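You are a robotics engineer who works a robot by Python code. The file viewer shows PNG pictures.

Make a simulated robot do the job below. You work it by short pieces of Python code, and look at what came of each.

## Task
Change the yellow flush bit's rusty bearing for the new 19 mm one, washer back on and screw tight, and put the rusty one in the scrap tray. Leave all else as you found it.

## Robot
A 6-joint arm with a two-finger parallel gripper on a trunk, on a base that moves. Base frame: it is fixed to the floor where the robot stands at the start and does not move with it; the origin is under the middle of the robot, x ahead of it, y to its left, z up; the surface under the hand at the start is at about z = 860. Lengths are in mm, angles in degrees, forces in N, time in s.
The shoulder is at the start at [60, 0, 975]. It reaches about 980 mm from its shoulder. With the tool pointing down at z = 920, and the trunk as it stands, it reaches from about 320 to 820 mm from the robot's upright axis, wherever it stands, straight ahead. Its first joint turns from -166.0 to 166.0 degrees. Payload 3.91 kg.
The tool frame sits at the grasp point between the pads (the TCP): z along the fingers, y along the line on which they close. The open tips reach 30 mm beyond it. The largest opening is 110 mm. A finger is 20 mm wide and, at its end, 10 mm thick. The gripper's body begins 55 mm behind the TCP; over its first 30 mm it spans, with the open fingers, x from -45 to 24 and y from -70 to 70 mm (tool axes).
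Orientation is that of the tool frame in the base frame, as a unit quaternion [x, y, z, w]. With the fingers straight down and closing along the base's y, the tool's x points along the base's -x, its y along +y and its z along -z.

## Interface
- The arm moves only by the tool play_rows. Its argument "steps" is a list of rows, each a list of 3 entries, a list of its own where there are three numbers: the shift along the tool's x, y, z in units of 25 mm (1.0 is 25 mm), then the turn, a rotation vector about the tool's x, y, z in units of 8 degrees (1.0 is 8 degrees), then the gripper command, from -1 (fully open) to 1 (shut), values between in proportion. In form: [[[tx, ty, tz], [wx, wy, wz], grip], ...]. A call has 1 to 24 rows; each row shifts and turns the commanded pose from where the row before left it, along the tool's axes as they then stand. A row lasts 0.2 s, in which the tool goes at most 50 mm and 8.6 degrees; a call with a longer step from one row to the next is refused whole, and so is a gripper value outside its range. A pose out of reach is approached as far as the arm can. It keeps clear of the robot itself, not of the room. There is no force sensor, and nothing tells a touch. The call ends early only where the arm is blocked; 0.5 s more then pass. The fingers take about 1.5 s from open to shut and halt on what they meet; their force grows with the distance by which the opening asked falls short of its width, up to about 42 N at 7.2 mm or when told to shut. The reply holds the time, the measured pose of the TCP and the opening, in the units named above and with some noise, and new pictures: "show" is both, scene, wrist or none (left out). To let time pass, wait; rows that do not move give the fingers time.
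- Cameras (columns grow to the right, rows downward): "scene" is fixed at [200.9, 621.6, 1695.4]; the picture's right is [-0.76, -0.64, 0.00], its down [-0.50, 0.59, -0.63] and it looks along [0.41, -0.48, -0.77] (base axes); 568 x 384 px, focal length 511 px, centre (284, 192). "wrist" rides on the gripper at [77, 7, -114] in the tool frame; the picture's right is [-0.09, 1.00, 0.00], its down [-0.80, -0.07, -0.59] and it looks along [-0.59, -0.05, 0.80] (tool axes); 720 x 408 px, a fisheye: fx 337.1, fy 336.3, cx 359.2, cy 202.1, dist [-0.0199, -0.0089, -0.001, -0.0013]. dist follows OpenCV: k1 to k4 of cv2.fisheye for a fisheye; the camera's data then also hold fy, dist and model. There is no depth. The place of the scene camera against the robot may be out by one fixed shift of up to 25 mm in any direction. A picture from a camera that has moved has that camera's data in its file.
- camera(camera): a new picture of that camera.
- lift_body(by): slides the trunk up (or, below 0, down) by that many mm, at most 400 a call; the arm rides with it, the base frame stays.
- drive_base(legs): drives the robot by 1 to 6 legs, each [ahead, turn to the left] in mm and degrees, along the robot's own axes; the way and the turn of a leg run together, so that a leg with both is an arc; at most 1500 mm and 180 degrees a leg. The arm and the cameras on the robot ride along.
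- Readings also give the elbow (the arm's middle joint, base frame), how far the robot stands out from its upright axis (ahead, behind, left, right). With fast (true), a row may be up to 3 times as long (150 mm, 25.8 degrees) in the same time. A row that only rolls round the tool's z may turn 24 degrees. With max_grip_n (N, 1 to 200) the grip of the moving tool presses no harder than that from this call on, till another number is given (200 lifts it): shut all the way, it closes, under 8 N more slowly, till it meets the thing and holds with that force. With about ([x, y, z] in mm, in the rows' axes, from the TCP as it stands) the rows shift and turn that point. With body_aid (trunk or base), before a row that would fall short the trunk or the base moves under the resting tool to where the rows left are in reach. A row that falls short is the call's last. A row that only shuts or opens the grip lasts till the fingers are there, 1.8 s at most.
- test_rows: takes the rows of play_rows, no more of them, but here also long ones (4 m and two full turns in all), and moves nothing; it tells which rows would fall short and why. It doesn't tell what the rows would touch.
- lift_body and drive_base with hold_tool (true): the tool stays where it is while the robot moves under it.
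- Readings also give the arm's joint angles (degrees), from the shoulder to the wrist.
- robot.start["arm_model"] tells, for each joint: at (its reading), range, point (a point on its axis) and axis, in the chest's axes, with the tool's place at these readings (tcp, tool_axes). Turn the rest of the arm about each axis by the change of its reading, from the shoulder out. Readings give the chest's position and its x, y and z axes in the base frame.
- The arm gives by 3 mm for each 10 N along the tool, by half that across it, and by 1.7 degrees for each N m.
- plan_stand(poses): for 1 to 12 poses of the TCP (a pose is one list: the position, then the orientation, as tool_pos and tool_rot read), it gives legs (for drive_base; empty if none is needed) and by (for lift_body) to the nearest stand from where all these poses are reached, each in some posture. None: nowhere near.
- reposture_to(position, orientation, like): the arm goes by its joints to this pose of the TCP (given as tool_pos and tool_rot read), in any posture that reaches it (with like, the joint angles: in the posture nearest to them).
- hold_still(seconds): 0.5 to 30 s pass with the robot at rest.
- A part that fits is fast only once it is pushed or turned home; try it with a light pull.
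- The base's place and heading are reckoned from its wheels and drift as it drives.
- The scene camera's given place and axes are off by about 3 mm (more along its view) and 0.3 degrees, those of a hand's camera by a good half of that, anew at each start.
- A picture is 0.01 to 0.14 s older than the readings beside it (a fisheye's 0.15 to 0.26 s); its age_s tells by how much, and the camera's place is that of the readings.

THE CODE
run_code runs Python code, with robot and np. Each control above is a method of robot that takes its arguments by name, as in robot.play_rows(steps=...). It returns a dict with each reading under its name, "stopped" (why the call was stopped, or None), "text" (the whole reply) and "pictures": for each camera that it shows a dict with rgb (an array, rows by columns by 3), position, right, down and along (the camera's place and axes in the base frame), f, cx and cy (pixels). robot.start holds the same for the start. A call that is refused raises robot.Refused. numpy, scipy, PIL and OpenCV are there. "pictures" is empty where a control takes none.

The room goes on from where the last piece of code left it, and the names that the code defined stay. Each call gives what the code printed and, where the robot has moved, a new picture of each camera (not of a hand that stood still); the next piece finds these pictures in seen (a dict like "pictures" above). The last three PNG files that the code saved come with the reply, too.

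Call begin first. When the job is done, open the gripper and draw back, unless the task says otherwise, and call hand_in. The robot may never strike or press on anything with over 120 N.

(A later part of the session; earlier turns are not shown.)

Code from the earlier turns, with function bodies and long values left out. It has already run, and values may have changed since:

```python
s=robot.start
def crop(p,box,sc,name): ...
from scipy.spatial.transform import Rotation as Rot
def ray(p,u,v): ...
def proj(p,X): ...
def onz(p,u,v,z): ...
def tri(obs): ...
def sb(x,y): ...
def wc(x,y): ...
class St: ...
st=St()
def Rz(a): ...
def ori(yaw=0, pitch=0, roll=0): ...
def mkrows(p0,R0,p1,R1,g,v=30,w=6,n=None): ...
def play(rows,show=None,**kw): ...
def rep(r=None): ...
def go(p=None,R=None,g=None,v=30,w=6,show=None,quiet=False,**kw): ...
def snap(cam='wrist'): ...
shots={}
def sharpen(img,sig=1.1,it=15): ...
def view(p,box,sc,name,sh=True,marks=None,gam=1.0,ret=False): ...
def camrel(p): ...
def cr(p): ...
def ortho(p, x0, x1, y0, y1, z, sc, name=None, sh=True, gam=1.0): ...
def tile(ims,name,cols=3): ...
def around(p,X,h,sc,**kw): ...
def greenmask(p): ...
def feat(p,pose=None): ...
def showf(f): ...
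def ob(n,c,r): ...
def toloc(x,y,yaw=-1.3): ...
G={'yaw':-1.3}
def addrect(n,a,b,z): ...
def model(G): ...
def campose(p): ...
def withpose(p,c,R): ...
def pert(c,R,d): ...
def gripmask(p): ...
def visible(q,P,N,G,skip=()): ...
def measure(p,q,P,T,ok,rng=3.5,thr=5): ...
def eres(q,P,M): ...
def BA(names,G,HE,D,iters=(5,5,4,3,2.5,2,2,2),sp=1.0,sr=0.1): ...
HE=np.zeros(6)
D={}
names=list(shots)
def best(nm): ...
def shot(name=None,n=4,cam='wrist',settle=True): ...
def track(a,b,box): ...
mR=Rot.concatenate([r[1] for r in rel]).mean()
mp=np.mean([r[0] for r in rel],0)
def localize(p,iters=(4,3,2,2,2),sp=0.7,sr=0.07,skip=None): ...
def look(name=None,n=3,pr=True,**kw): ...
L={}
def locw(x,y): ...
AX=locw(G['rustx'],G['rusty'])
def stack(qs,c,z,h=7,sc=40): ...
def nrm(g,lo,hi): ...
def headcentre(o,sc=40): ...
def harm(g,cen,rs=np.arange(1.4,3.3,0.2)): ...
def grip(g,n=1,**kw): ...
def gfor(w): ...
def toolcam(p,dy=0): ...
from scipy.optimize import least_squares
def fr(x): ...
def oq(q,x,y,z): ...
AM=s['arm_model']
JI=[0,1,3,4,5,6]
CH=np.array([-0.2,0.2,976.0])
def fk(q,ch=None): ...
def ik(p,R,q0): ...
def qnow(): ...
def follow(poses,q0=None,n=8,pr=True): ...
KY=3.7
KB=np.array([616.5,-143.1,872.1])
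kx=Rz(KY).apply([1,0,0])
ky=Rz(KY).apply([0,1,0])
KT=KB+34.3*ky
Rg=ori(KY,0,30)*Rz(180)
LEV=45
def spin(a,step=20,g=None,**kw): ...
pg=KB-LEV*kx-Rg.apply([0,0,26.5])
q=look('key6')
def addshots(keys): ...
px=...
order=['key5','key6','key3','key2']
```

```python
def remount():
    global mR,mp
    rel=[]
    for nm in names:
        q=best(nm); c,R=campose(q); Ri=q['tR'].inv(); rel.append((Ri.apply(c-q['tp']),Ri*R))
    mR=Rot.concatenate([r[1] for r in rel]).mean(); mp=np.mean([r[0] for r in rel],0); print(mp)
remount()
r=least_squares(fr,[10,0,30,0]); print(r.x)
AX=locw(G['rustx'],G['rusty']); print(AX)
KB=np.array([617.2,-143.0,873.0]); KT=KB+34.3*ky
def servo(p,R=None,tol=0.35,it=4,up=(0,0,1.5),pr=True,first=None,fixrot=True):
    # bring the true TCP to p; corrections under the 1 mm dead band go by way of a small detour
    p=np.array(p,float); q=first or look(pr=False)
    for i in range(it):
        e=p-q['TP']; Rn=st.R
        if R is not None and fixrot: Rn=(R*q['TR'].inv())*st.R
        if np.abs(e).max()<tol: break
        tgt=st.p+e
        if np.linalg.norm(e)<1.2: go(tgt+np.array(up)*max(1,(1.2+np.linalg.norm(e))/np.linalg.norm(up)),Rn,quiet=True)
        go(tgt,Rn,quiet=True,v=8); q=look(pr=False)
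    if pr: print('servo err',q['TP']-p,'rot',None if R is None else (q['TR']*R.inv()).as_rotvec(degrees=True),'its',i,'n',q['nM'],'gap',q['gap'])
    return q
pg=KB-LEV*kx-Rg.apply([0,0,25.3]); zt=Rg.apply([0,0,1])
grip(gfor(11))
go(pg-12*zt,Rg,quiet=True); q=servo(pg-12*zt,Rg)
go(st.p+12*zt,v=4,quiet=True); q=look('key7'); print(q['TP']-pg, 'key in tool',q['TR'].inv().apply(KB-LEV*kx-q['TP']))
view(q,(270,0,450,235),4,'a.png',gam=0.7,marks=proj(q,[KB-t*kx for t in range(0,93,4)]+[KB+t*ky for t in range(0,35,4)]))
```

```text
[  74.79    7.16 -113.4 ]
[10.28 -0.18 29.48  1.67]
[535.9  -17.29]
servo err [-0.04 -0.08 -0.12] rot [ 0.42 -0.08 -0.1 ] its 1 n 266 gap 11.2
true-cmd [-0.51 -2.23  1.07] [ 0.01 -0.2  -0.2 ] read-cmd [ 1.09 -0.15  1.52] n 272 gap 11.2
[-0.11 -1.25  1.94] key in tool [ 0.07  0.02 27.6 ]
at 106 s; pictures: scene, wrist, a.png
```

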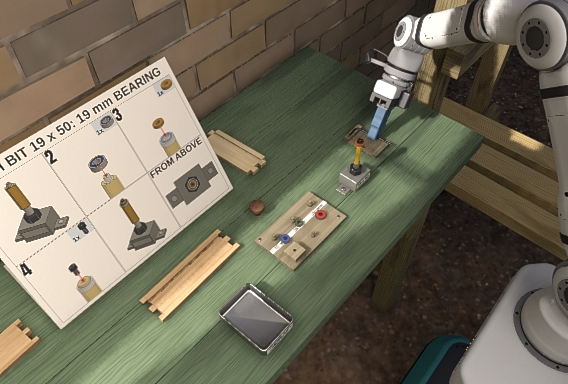

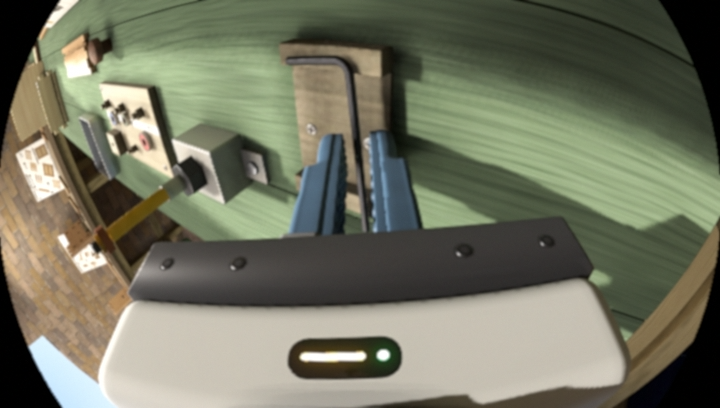

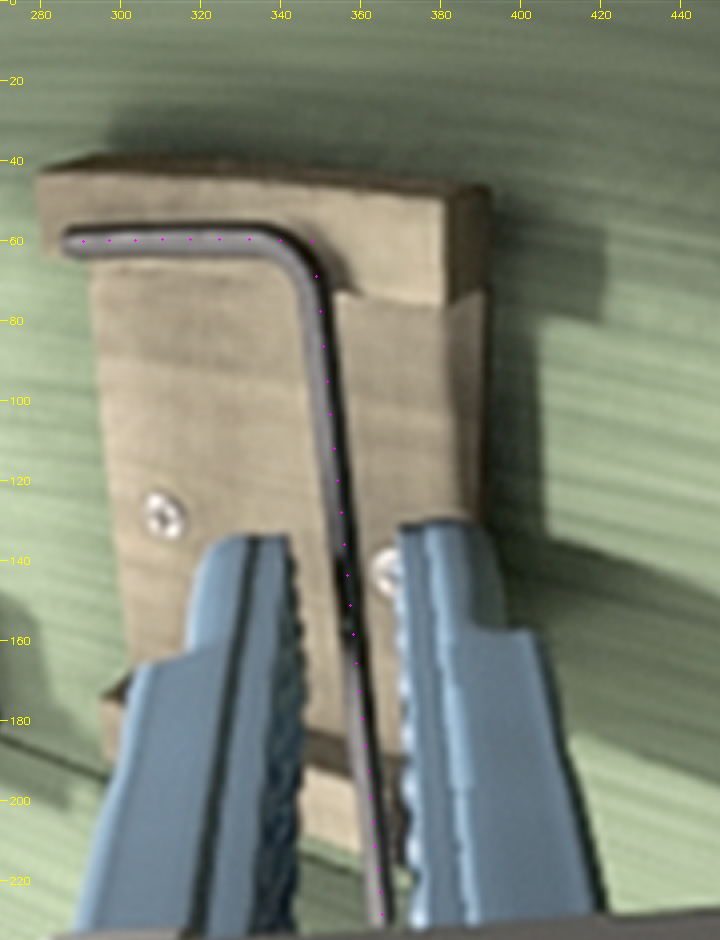

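```python
def keyin(q): print('key in tool',q['TR'].inv().apply(KB-LEV*kx-q['TP']))
grip(gfor(7.5)); q=look(); keyin(q)
go(st.p-3*zt,quiet=True); q=look(); keyin(q)
go(st.p+1.5*zt,quiet=True); q=look(); keyin(q)
go(st.p+1.5*zt,quiet=True); q=look(); keyin(q)
go(st.p+1.2*zt,quiet=True); q=look(); keyin(q)
```

```text
true-cmd [-0.85 -1.16  0.21] [ 0.05 -0.02  0.18] read-cmd [-0.81  0.05  0.02] n 270 gap 7.9
key in tool [ 0.49  0.56 26.31]
true-cmd [-0.83 -1.66  0.07] [0.02 0.03 0.19] read-cmd [-0.01  0.25  0.32] n 270 gap 7.9
key in tool [ 0.55  0.06 29.43]
true-cmd [-0.76 -1.59 -0.04] [0.06 0.06 0.17] read-cmd [ 0.44 -0.9  -0.28] n 261 gap 7.9
key in tool [ 0.47  0.07 27.81]
true-cmd [-0.2  -1.53  0.62] [0.   0.03 0.2 ] read-cmd [0.49 0.45 0.32] n 262 gap 7.9
key in tool [-0.1   0.39 26.87]
true-cmd [-0.2  -2.16  1.53] [0.03 0.   0.2 ] read-cmd [ 0.53 -0.25  1.26] n 264 gap 7.5
key in tool [-0.07  0.31 26.77]
at 112 s; pictures: scene, wrist
```

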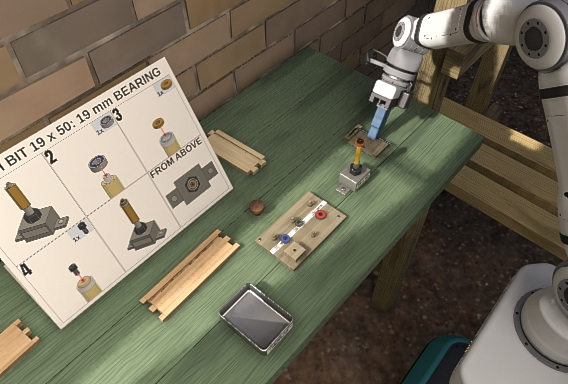

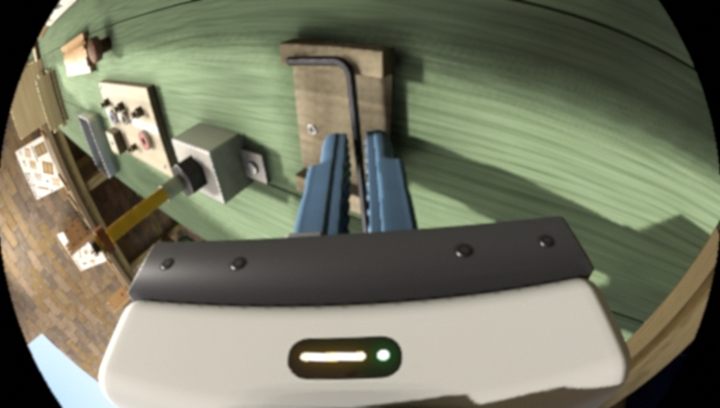

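```python
grip(1); q=look('key8'); keyin(q)
KGp,KGR=q['TP'].copy(),q['TR']; KGcmd=(st.p.copy(),st.R)
i1=view(q,(270,30,420,235),4,None,gam=0.7,marks=proj(q,[KB-t*kx for t in range(0,93,4)]+[KB+t*ky for t in range(0,35,4)]),ret=True)
go(st.p+[0,0,8],v=4,quiet=True); go(st.p+[0,0,25],v=12,quiet=True); q=look('key9')
def carried(q,X): return q['TP']+q['TR'].apply(KGR.inv().apply(np.array(X)-KGp))
i2=view(q,(270,30,420,235),4,None,gam=0.7,marks=proj(q,carried(q,[KB-t*kx for t in range(0,93,4)]+[KB+t*ky for t in range(0,35,4)]+[KT])),ret=True)
tile([i1,i2],'a.png',2)
```

```text
true-cmd [-0.15 -2.25  1.28] [ 0.1  -0.08  0.25] read-cmd [ 0.53 -0.35  0.96] n 265 gap 2.9
key in tool [-0.14  0.13 26.61]
true-cmd [-0.45 -2.32 -0.1 ] [0.04 0.04 0.19] read-cmd [ 1.13 -1.25  0.96] n 265 gap 2.9
at 115 s; pictures: scene, wrist, a.png
```

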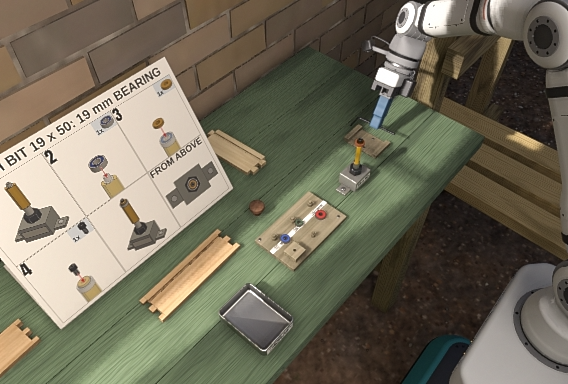

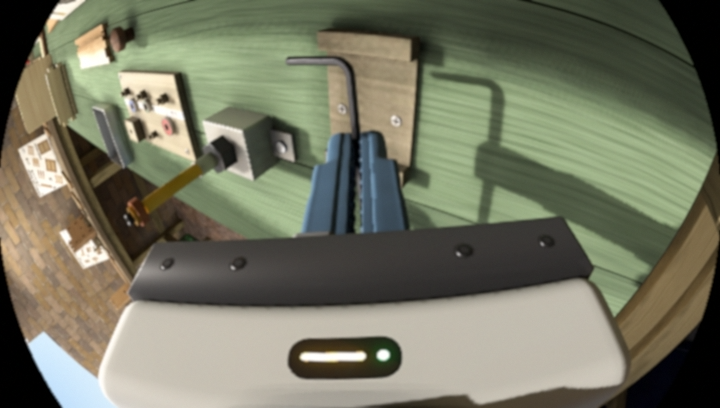

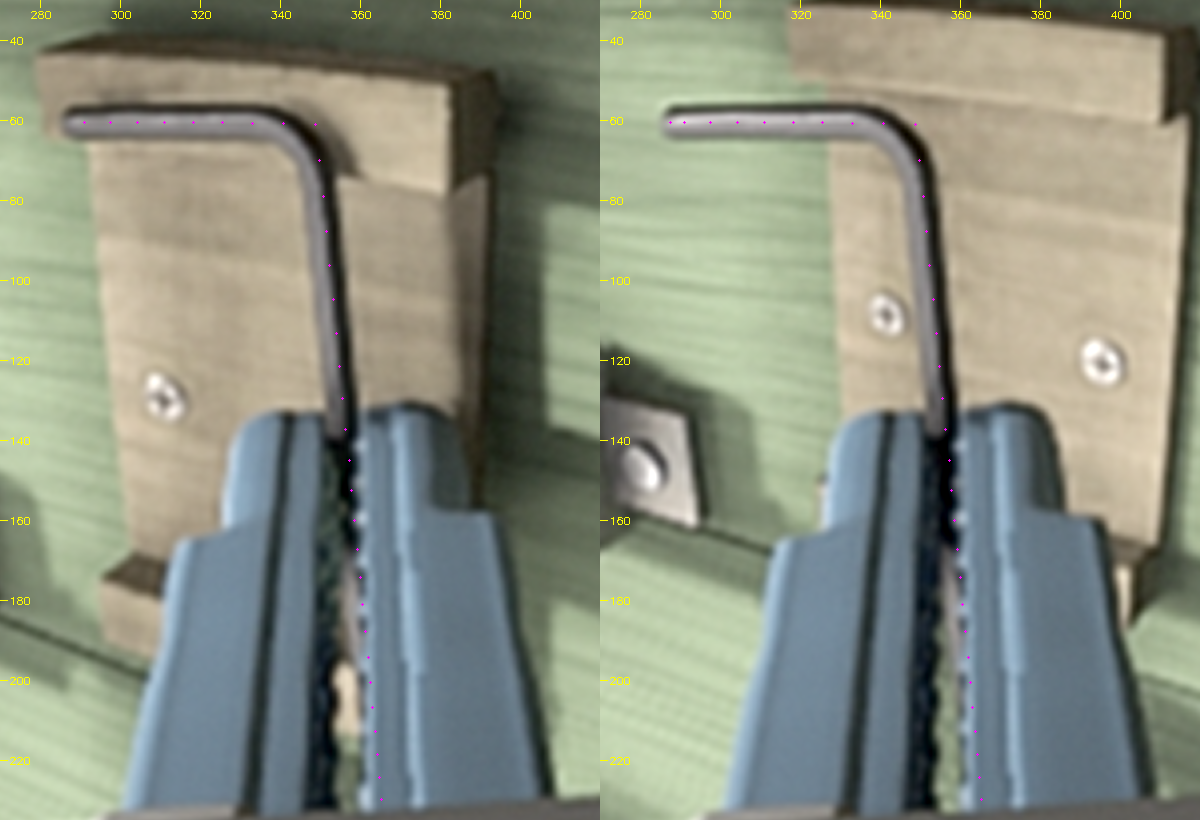

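```python
tipT=KGR.inv().apply(KT-KGp)+[0,-0.4,0]; print(tipT)
RK=Rot.from_euler('x',-90,degrees=True)*Rz(-KY)*KGR
ZH=983.7
def keypose(ang,dz=0,off=(0,0)):
    R=Rz(ang)*RK
    return np.array([AX[0]+off[0],AX[1]+off[1],ZH+dz])-R.apply(tipT),R
A0=118.7
p1,R1=keypose(A0,25)
path=[([560,-160,1080],st.R),([540,-140,1090],ori(-176.3)),([540,-140,1090],ori(-61.3)),(p1+[0,0,30],R1),(p1,R1)]
follow(path+[keypose(a) for a in (150,180,200)])
for p_,R_ in path: go(p_,R_,quiet=True,w=8)
rep(); q=look('ins0')
def keymarks(q):
    B=KGR.inv().apply(KB-KGp)+[0,-.4,0]; a=KGR.inv().apply(kx); b=KGR.inv().apply(ky)
    X=np.array([B-t*a for t in range(8,45,4)]+[B+t*b for t in range(6,35,4)]+[tipT]); return proj(q,q['TP']+q['TR'].apply(X))
def ring(q,r,z,c=None,n=16):
    c=AX if c is None else c; a=np.arange(n)*2*np.pi/n; return proj(q,np.c_[c[0]+r*np.cos(a),c[1]+r*np.sin(a),np.full(n,z)])
view(q,(200,20,370,120),6,'a.png',gam=0.7,marks=np.vstack([keymarks(q),ring(q,4,ZH),ring(q,9.5,977,n=24)]))
```

```text
[ 45.04 -29.62  43.89]
[ 560 -160 1080] [ 27.  25.  81.  26.  91. 145.] min|j5| 74.0 maxstep 2.0 e 0.0
[ 540 -140 1090] [ 16.  14.  91.   0.  75. 160.] min|j5| 75.0 maxstep 4.0 e 0.0
[ 540 -140 1090] [16. 14. 91.  0. 75. 45.] min|j5| 75.0 maxstep 14.0 e 0.0
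[ 537.  -68. 1087.] [ 25.  -0. 126.  81.  45. -22.] min|j5| 44.0 maxstep 14.0 e 0.0
[ 537.  -68. 1057.] [ 25.   2. 129.  86.  44. -30.] min|j5| 44.0 maxstep 1.0 e 0.0
[ 563.  -59. 1032.] [ 27.  18. 112.  67.  69. -35.] min|j5| 44.0 maxstep 3.0 e 0.0
[ 581.  -40. 1032.] [ 23.  30.  93.  53.  90. -39.] min|j5| 69.0 maxstep 3.0 e 0.0
[ 586.  -23. 1032.] [ 18.  37.  81.  44. 104. -44.] min|j5| 90.0 maxstep 2.0 e 0.0
t 124.0 pos [536.3, -67.2, 1057.2] err [-1.11  0.37  0.52] rerr [-0.32 -0.01  0.11] gap 2.9 q [25.3, 2.2, 0.0, 129.0, 86.1, 44.3, -30.0]
true-cmd [-1.93 -0.85 -0.91] [-0.23  0.11  0.18] read-cmd [-1.11  0.57  0.32] n 127 gap 2.9
at 124 s; pictures: scene, wrist, a.png
```

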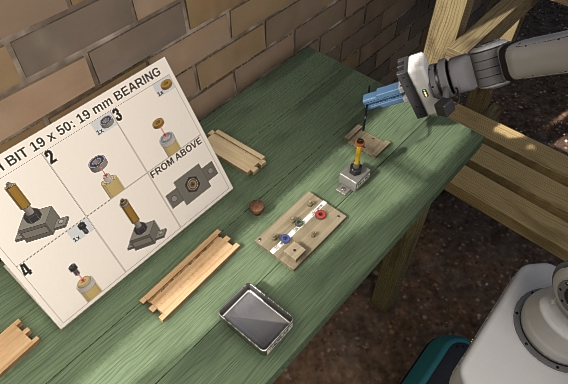

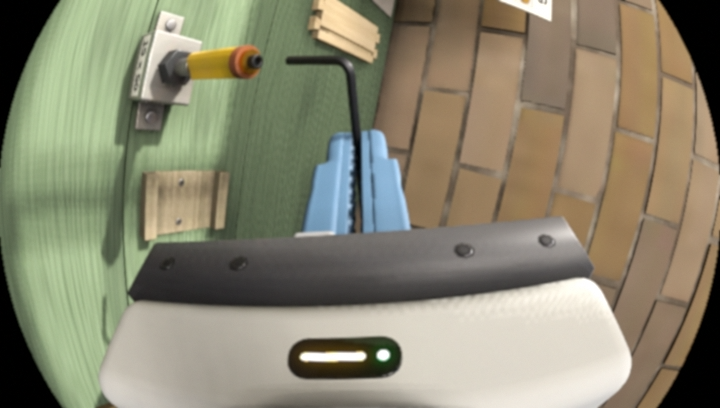

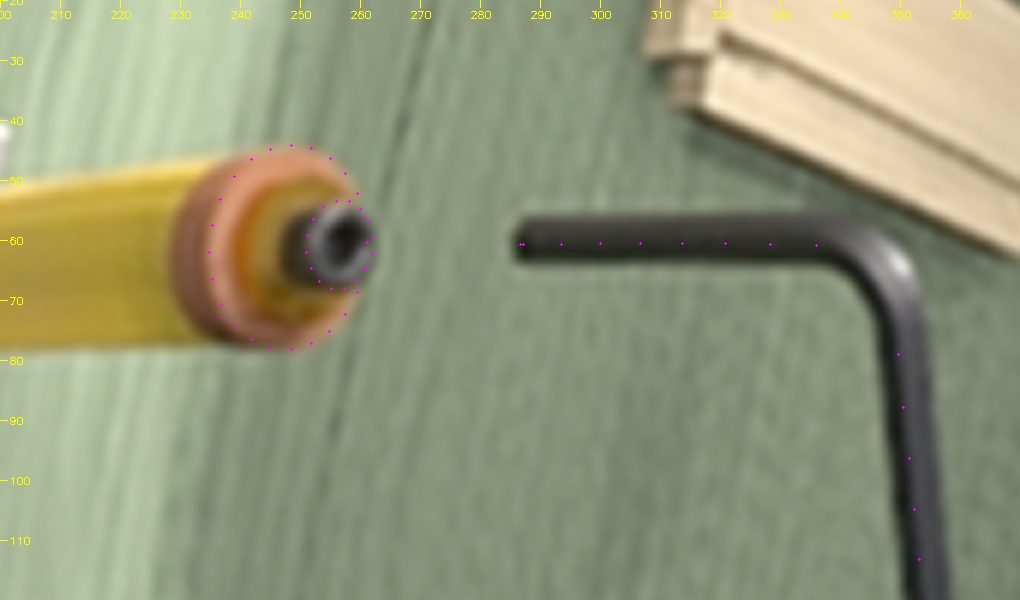

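```python
def tipw(q): return q['TP']+q['TR'].apply(tipT)
def kang(q): return (q['TR']*RK.inv()).as_euler('xyz',degrees=True)
def kinfo(q):
    e=(q['TR']*q['cR'].inv()).as_rotvec(degrees=True)
    print('tip-axis',tipw(q)-[AX[0],AX[1],ZH],'ang',kang(q),'| tip true-cmd',tipw(q)-(q['cp']+q['cR'].apply(tipT)),'rot',e,'gap',q['gap'])
def kview(q,sc=9,marks=True):
    return view(q,(245,30,325,90),sc,None,gam=0.6,ret=True,marks=np.vstack([keymarks(q),ring(q,4,ZH)]) if marks else None)
p_,R_=keypose(A0,10); go(p_+[1.5,.7,.9],R_,quiet=True); q=look(pr=False); kinfo(q); i1=kview(q)
p_,R_=keypose(A0,3); q=servo(p_,R_,first=q,tol=0.3,up=(0,0,2)); kinfo(q); L['ins1']=q
tile([i1,kview(q),kview(q,marks=False)],'a.png',2)
```

```text
tip-axis [-0.37 -1.37 10.38] ang [  0.21   0.11 118.87] | tip true-cmd [-1.87 -2.07 -0.52] rot [-0.19  0.13  0.17] gap 2.9
servo err [-0.29  0.68  0.34] rot [-0.32  0.16 -0.4 ] its 3 n 119 gap 2.9
tip-axis [-0.08  0.42  3.07] ang [  0.29   0.2  118.3 ] | tip true-cmd [-1.94 -1.37 -0.01] rot [-0.23  0.09 -0.16] gap 2.9
at 132 s; pictures: scene, wrist, a.png
```

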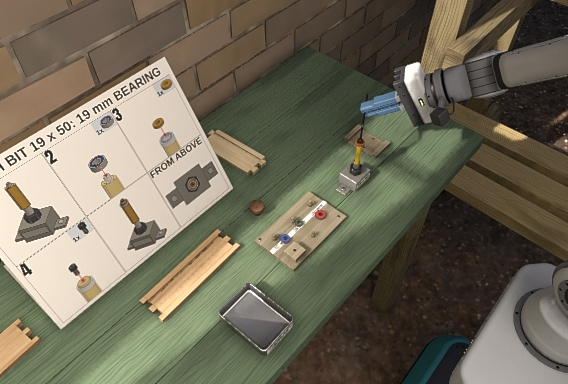

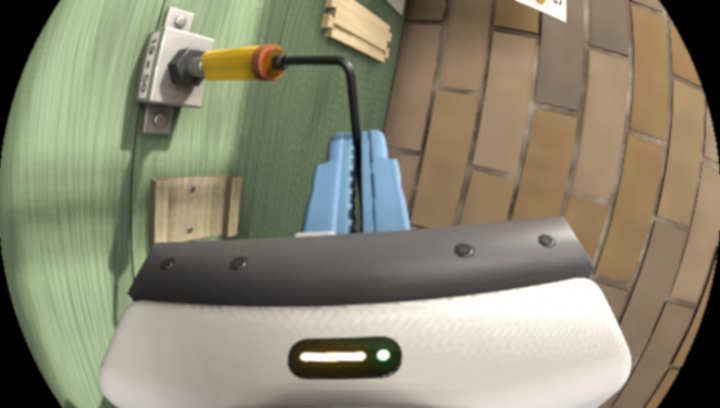

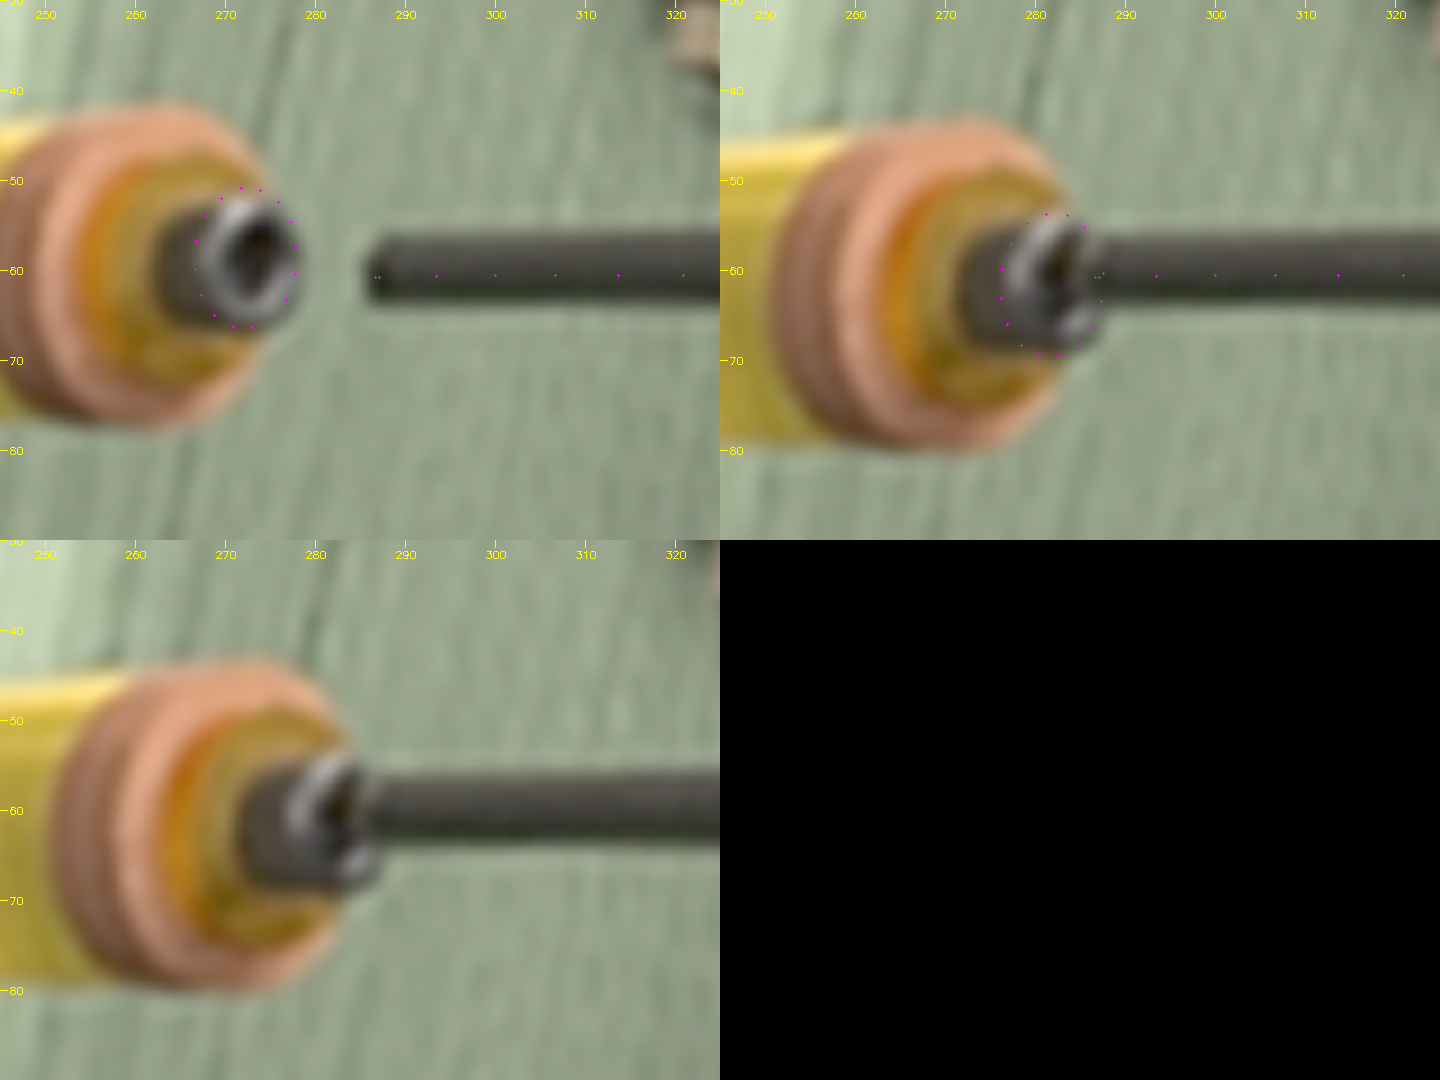

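```python
tipT=tipT+[0.4,0,0]
def tipservo(dz,off=(0,0),tol=0.3,it=5,q=None):
    q=q or look(pr=False); T=np.array([AX[0]+off[0],AX[1]+off[1],ZH+dz])
    for i in range(it):
        e=T-tipw(q)
        if np.abs(e[:2]).max()<tol and abs(e[2])<0.8: break
        tgt=st.p+e
        if np.linalg.norm(e)<1.2: go(tgt+[0,0,2.3],quiet=True)
        go(tgt,quiet=True,v=8); q=look(pr=False)
    kinfo(q); return q
q=tipservo(2.0); ims=[kview(q,6)]
for i in range(4):
    go(st.p-[0,0,1.5],quiet=True); q=look(pr=False); kinfo(q); ims.append(kview(q,6))
tile(ims,'a.png',3)
```

```text
tip-axis [-1.    0.14  1.88] ang [  0.13   0.15 118.39] | tip true-cmd [-1.   -1.4   0.14] rot [-0.11 -0.02 -0.07] gap 2.9
tip-axis [-0.8   0.33  0.52] ang [  0.21   0.22 118.33] | tip true-cmd [-0.8  -1.21  0.29] rot [-0.2   0.01 -0.12] gap 2.9
tip-axis [-0.63  0.33 -0.25] ang [ -0.04  -0.04 118.37] | tip true-cmd [-0.63 -1.21  1.02] rot [ 0.14 -0.08 -0.09] gap 2.9
tip-axis [-0.88  0.6  -0.4 ] ang [ -0.17  -0.03 118.29] | tip true-cmd [-0.89 -0.94  2.37] rot [ 0.19 -0.2  -0.17] gap 2.9
tip-axis [-0.73  0.55 -0.54] ang [ -0.36  -0.42 118.32] | tip true-cmd [-0.73 -0.99  3.72] rot [ 0.63 -0.18 -0.14] gap 2.9
at 143 s; pictures: scene, wrist, a.png
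```

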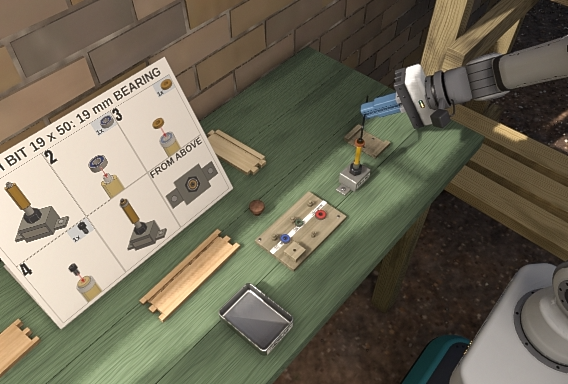

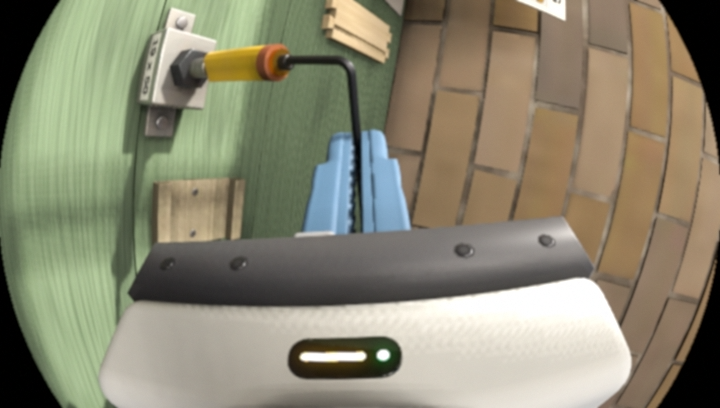

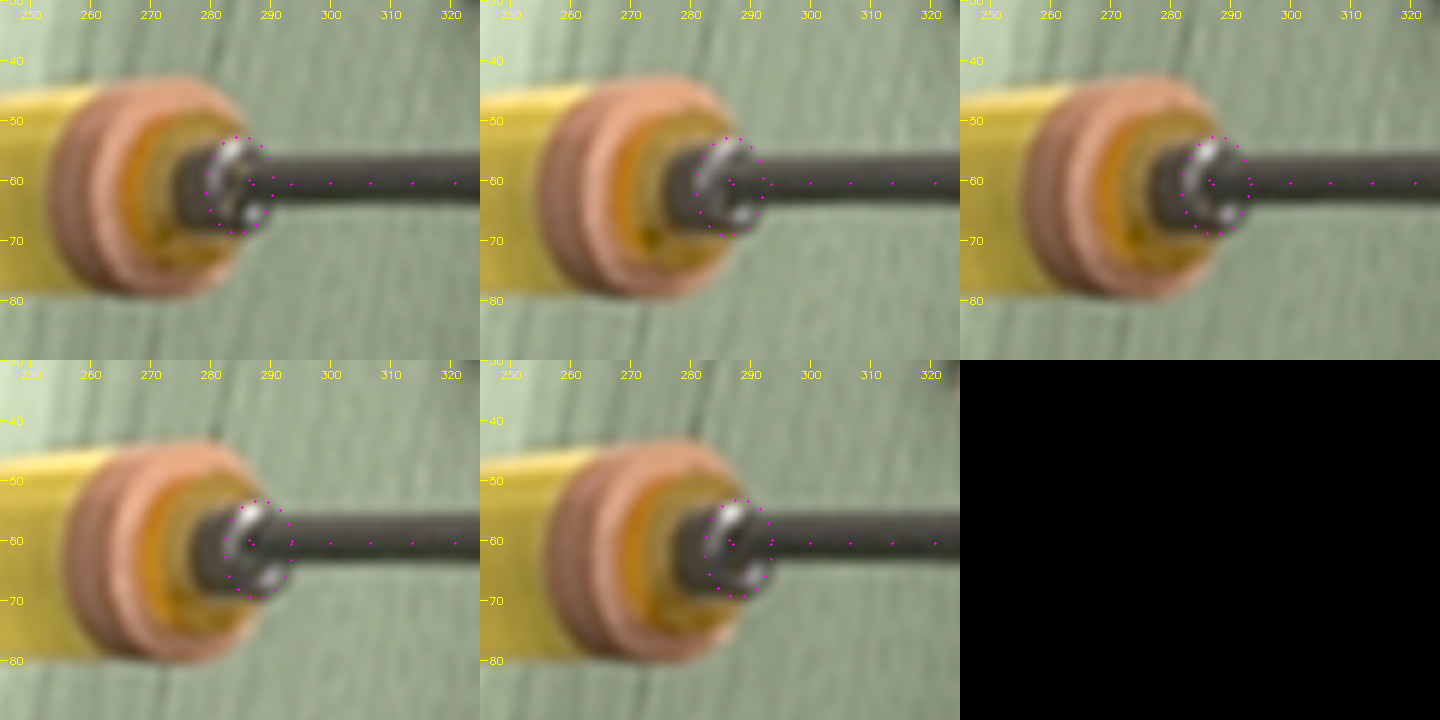

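```python
ims=[]
go(st.p+[1.1,-0.8,1.3],quiet=True); q=look(pr=False); kinfo(q); ims.append(kview(q,6))
for i in range(4):
    e=tipw(q)-[AX[0],AX[1],ZH]
    if e[2]<-1.5 or np.linalg.norm(e[:2])<0.25: break
    d=-e[:2]/np.linalg.norm(e[:2])*1.05
    go(st.p+[d[0],d[1],0],quiet=True); q=look(pr=False); kinfo(q); ims.append(kview(q,6))
tile(ims,'a.png',3)
```

```text
tip-axis [-0.57  0.37 -0.62] ang [ -0.14  -0.41 118.37] | tip true-cmd [-1.67 -0.38  2.34] rot [ 0.51  0.   -0.08] gap 2.9
tip-axis [ 0.24 -0.55 -0.84] ang [ -0.07  -0.42 118.44] | tip true-cmd [-1.74 -0.72  2.12] rot [ 0.49  0.07 -0.01] gap 3.1
tip-axis [ 0.38 -0.4  -0.7 ] ang [ -0.13  -0.24 118.42] | tip true-cmd [-1.18 -1.53  2.27] rot [ 0.36 -0.07 -0.03] gap 3.1
tip-axis [ 0.15 -0.67 -0.26] ang [ -0.36  -0.19 118.29] | tip true-cmd [-0.69 -2.57  2.71] rot [ 0.42 -0.29 -0.17] gap 3.1
tip-axis [ 0.32  0.08 -0.8 ] ang [ -0.23  -0.03 118.22] | tip true-cmd [-0.28 -2.84  2.17] rot [ 0.22 -0.25 -0.23] gap 3.1
at 147 s; pictures: scene, wrist, a.png
```

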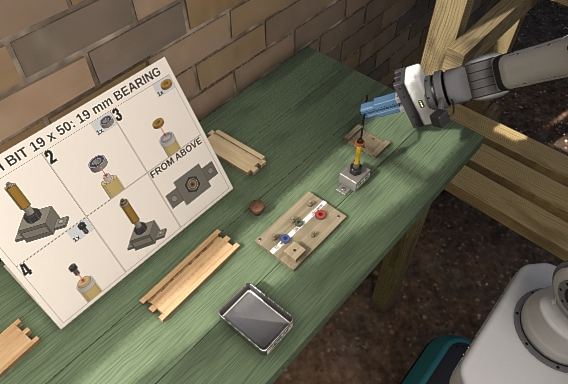

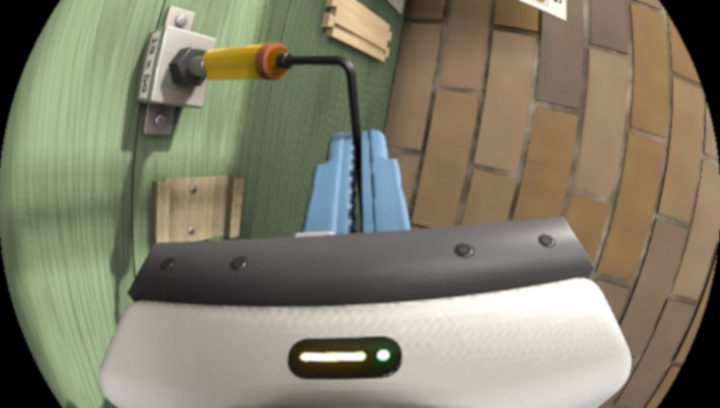

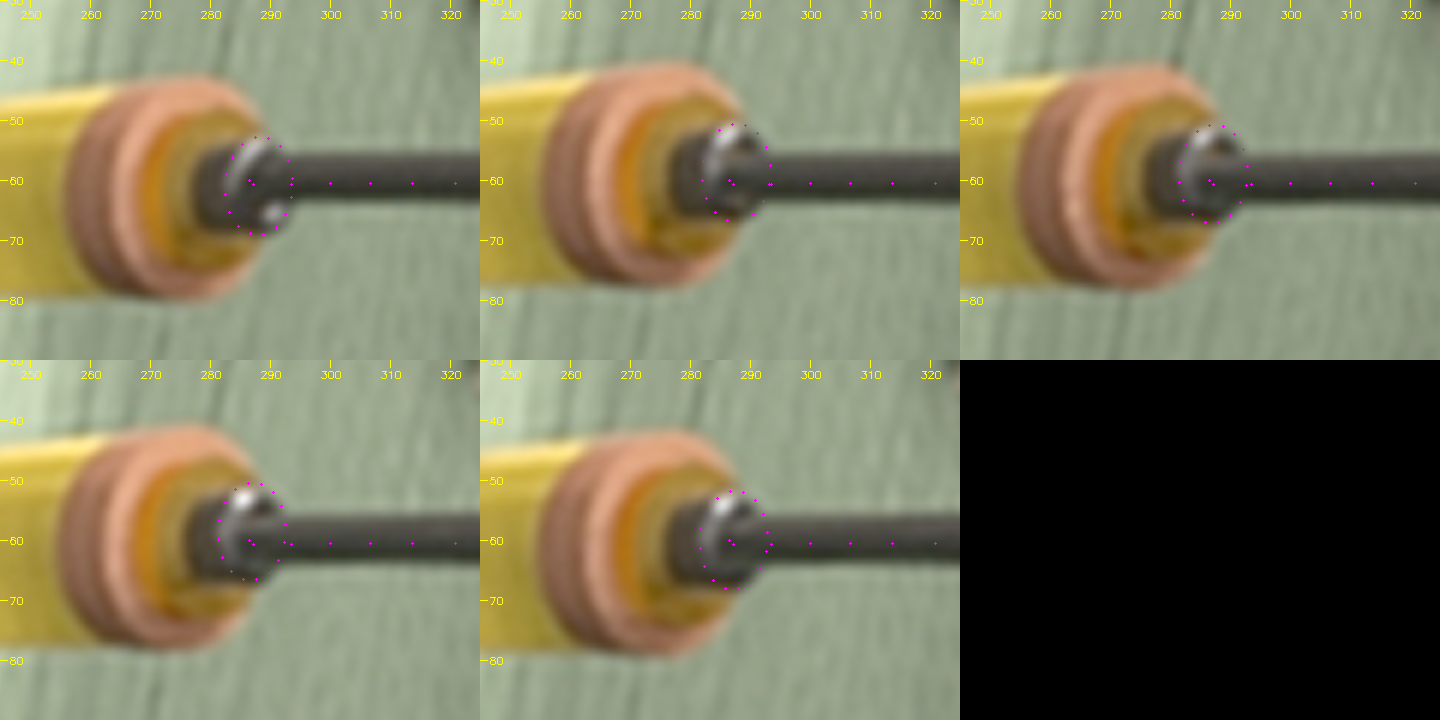

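```python
cmd=dict(ang=A0,dz=-3.0,off=np.array([0.9,1.3]))
def kgo(pr=True,**kw):
    cmd.update(kw); p_,R_=keypose(cmd['ang'],cmd['dz'],cmd['off']); go(p_,R_,quiet=True,w=4); q=look(pr=False)
    if pr: print('cmd',round(cmd['ang'],1),end=' '); kinfo(q)
    return q
q=kgo(); ims=[kview(q,5)]
for i in range(8):
    e=tipw(q)-[AX[0],AX[1],ZH]
    if e[2]<-1.7: break
    q=kgo(ang=cmd['ang']+4,off=cmd['off']-0.5*e[:2]); ims.append(kview(q,5))
tile(ims,'a.png',3)
```

```text
cmd 118.7 tip-axis [ 0.18 -0.27 -0.55] ang [ -0.18  -0.54 118.58] | tip true-cmd [-0.72 -1.57  2.45] rot [ 0.56  0.1  -0.12] gap 3.1
cmd 122.7 tip-axis [-0.82 -0.48 -0.25] ang [ -0.34  -0.44 122.47] | tip true-cmd [-1.63 -1.92  2.75] rot [ 0.56 -0.05 -0.23] gap 2.9
cmd 126.7 tip-axis [ 0.31 -0.38 -0.56] ang [ -0.15  -0.26 126.48] | tip true-cmd [-0.91 -2.05  2.44] rot [ 0.29  0.04 -0.22] gap 2.9
cmd 130.7 tip-axis [ 0.28  0.11 -0.87] ang [ -0.33  -0.33 130.57] | tip true-cmd [-0.79 -1.76  2.13] rot [ 0.46 -0.04 -0.13] gap 2.9
cmd 134.7 tip-axis [ 0.18 -0.05 -0.61] ang [ -0.29  -0.32 134.77] | tip true-cmd [-0.75 -1.86  2.39] rot [0.43 0.02 0.07] gap 2.9
cmd 138.7 tip-axis [-0.14  0.23 -0.89] ang [ -0.5   -0.23 138.4 ] | tip true-cmd [-0.98 -1.61  2.11] rot [ 0.53 -0.16 -0.3 ] gap 2.7
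cmd 142.7 tip-axis [-0.26  0.27 -0.95] ang [ -0.19  -0.48 142.42] | tip true-cmd [-1.16 -1.45  2.05] rot [ 0.45  0.27 -0.28] gap 3.1
cmd 146.7 tip-axis [-0.64  0.24 -0.82] ang [ -0.55  -0.5  146.32] | tip true-cmd [-1.67 -1.35  2.18] rot [ 0.74  0.11 -0.38] gap 3.1
cmd 150.7 tip-axis [ 0.1   0.38 -1.37] ang [ -0.28  -0.42 150.61] | tip true-cmd [-1.25 -1.09  1.63] rot [ 0.45  0.23 -0.09] gap 2.9
at 157 s; pictures: scene, wrist, a.png
```

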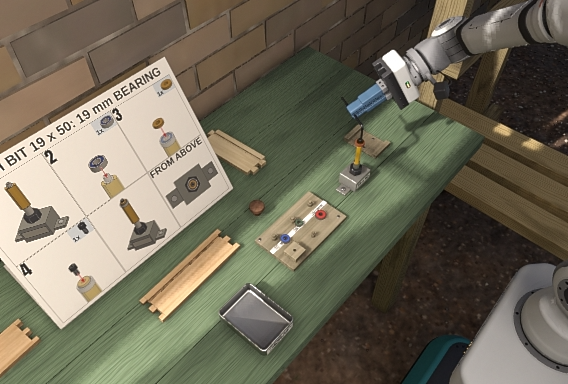

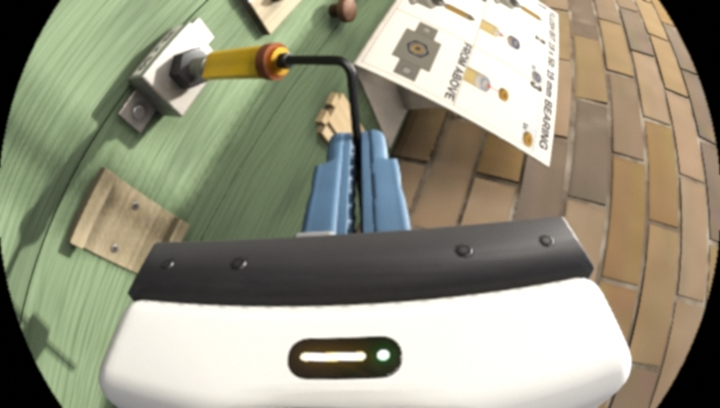

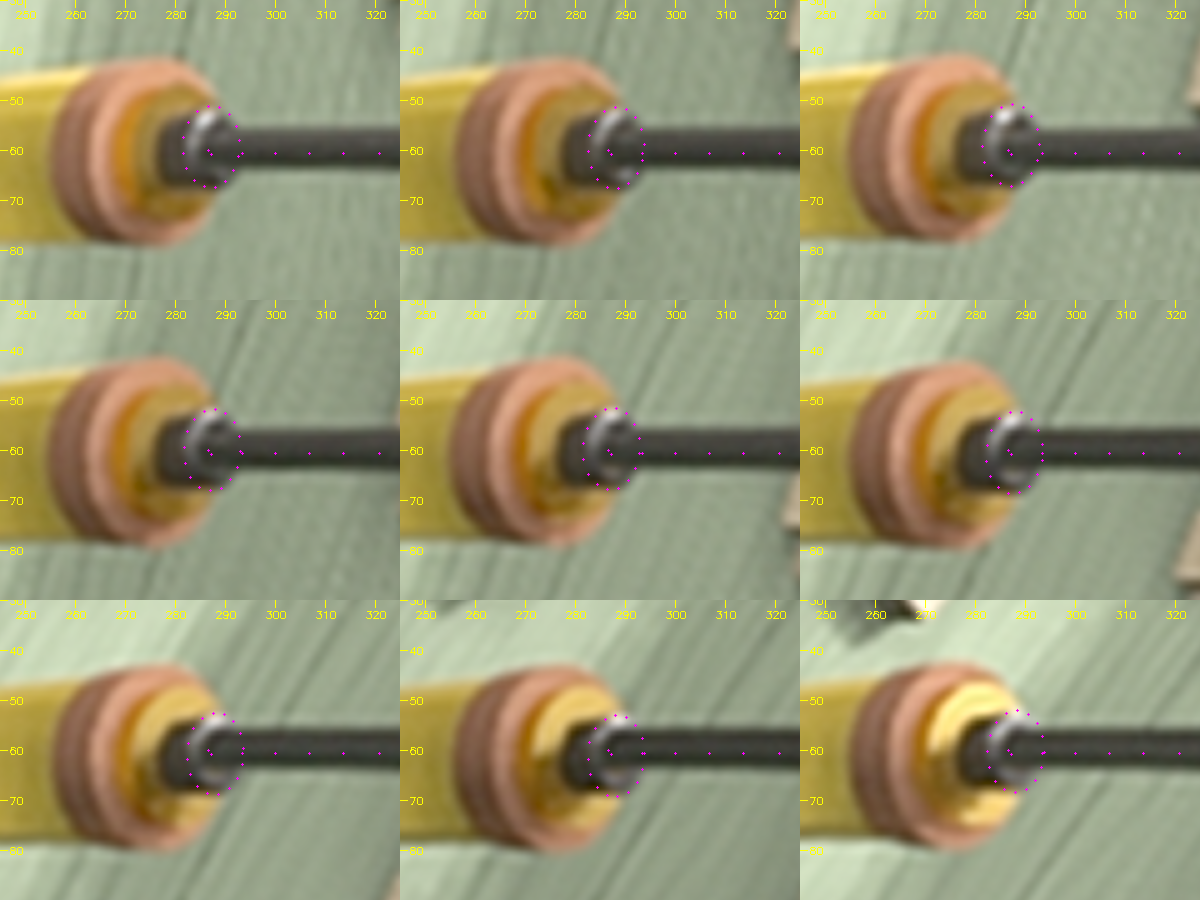

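```python
def kpath(lst,show=None):
    rows=[];p0,R0=st.p,st.R
    for a,dz,off in lst:
        p1,R1=keypose(a,dz,off); rows+=mkrows(p0,R0,p1,R1,st.g,n=1); p0,R0=p1,R1
    play(rows)
def dither(rad=(1.0,1.3),n=7,dang=0):
    lst=[];tot=len(rad)*n;k=0
    for r in rad:
        for i in range(n):
            a=2*np.pi*i/n; k+=1; lst.append((cmd['ang']+dang*k/tot,cmd['dz'],cmd['off']+r*np.array([np.cos(a),np.sin(a)])))
    cmd['ang']+=dang
    lst.append((cmd['ang'],cmd['dz'],cmd['off'])); kpath(lst); q=look(pr=False); print('cmd',round(cmd['ang'],1),end=' '); kinfo(q); return q
cmd['off']=np.array([1.2,1.3])
ims=[]
for da in (0,-4,+8):
    q=dither(rad=(1.2,1.6,1.2),dang=da); ims.append(kview(q,6))
    if tipw(q)[2]-ZH<-1.8: break
tile(ims,'a.png',3)
```

```text
cmd 150.7 tip-axis [-0.03 -0.33 -1.38] ang [ -0.24  -0.3  150.57] | tip true-cmd [-1.23 -1.63  1.62] rot [ 0.36  0.15 -0.13] gap 2.9
cmd 146.7 tip-axis [-0.1  -1.42 -1.51] ang [ -0.27  -0.13 146.73] | tip true-cmd [-1.3  -2.72  1.49] rot [ 0.29 -0.04  0.03] gap 3.0
cmd 154.7 tip-axis [ 0.35 -1.28 -1.33] ang [ -0.22  -0.29 154.78] | tip true-cmd [-0.85 -2.58  1.67] rot [0.32 0.17 0.08] gap 3.0
at 172 s; pictures: scene, wrist, a.png
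```

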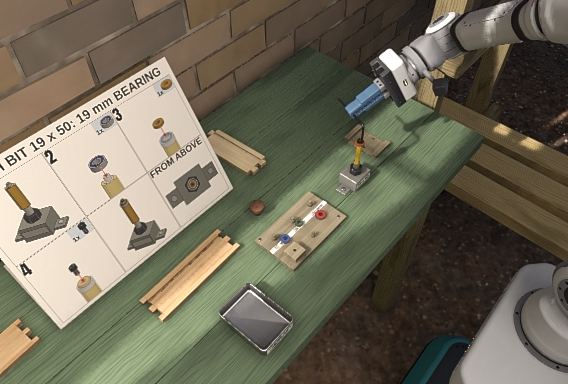

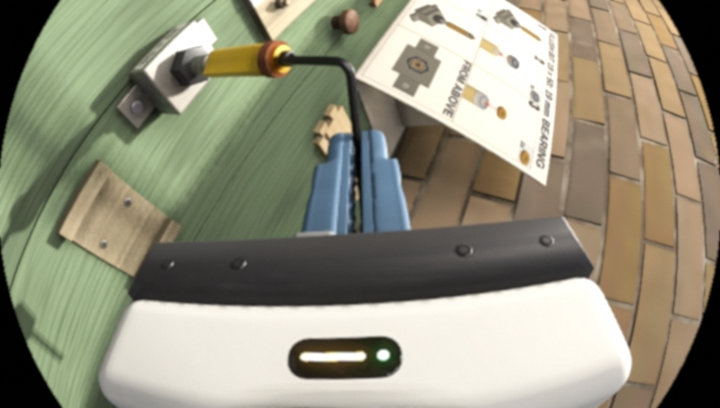

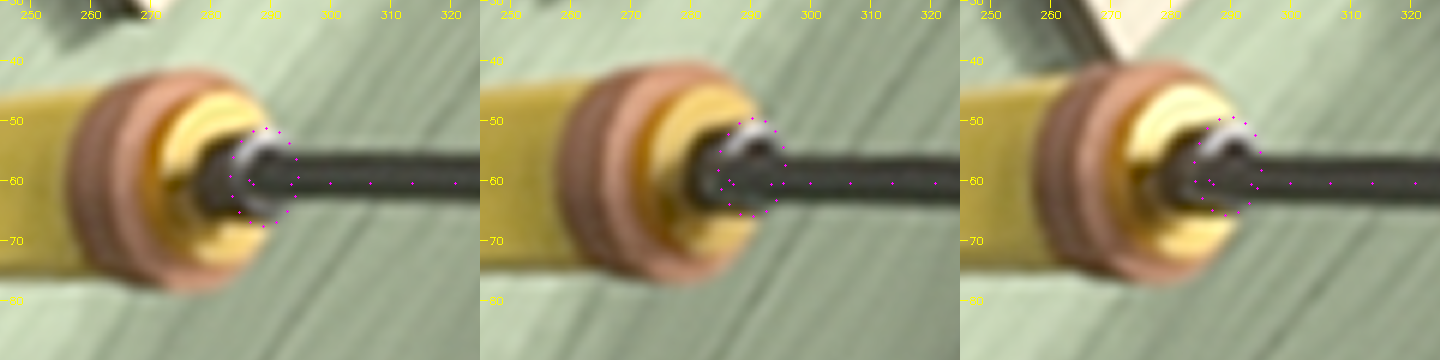

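```python
q=kgo(dz=3); q=kgo(ang=140); q=kgo(ang=130,dz=12); qa=q
q0=L['ins0']
for nm,box in dict(short=(283,50,335,70),bend=(330,50,362,85),long=(340,85,364,125),fingers=(345,165,372,228)).items(): print(nm,track(q0,q,box))
i1=view(q0,(275,45,375,235),5,None,gam=0.7,ret=True); i2=view(q,(275,45,375,235),5,None,gam=0.7,ret=True); tile([i1,i2],'a.png',2)
q=tipservo(3,q=q); sc=shot('sc1',n=6,cam='scene',settle=False)
view(sc,(340,105,385,180),13,'b.png',sh=False,gam=0.7,marks=proj(sc,[[*AX,z] for z in range(890,1025,5)]))
```

```text
cmd 154.7 tip-axis [0.55 0.48 3.56] ang [ -0.01   0.01 154.71] | tip true-cmd [-0.65 -0.82  0.56] rot [ 0.   -0.02  0.01] gap 3.0
cmd 140 tip-axis [-0.56 -0.01  2.44] ang [  0.21  -0.18 140.24] | tip true-cmd [-1.76 -1.31 -0.56] rot [-0.04  0.27  0.24] gap 3.0
cmd 130 tip-axis [-1.36 -0.3  11.76] ang [  0.15  -0.28 130.24] | tip true-cmd [-2.56 -1.6  -0.24] rot [0.12 0.3  0.24] gap 3.0
short [-4.55  0.31]
bend [0.52 0.97]
long [ 1.41 14.08]
fingers [ 0.04 -0.23]
tip-axis [ 0.08 -0.01  3.17] ang [  0.1   -0.34 130.26] | tip true-cmd [-2.47 -1.61 -0.07] rot [0.2  0.3  0.26] gap 3.0
at 178 s; pictures: scene, wrist, a.png, b.png
```

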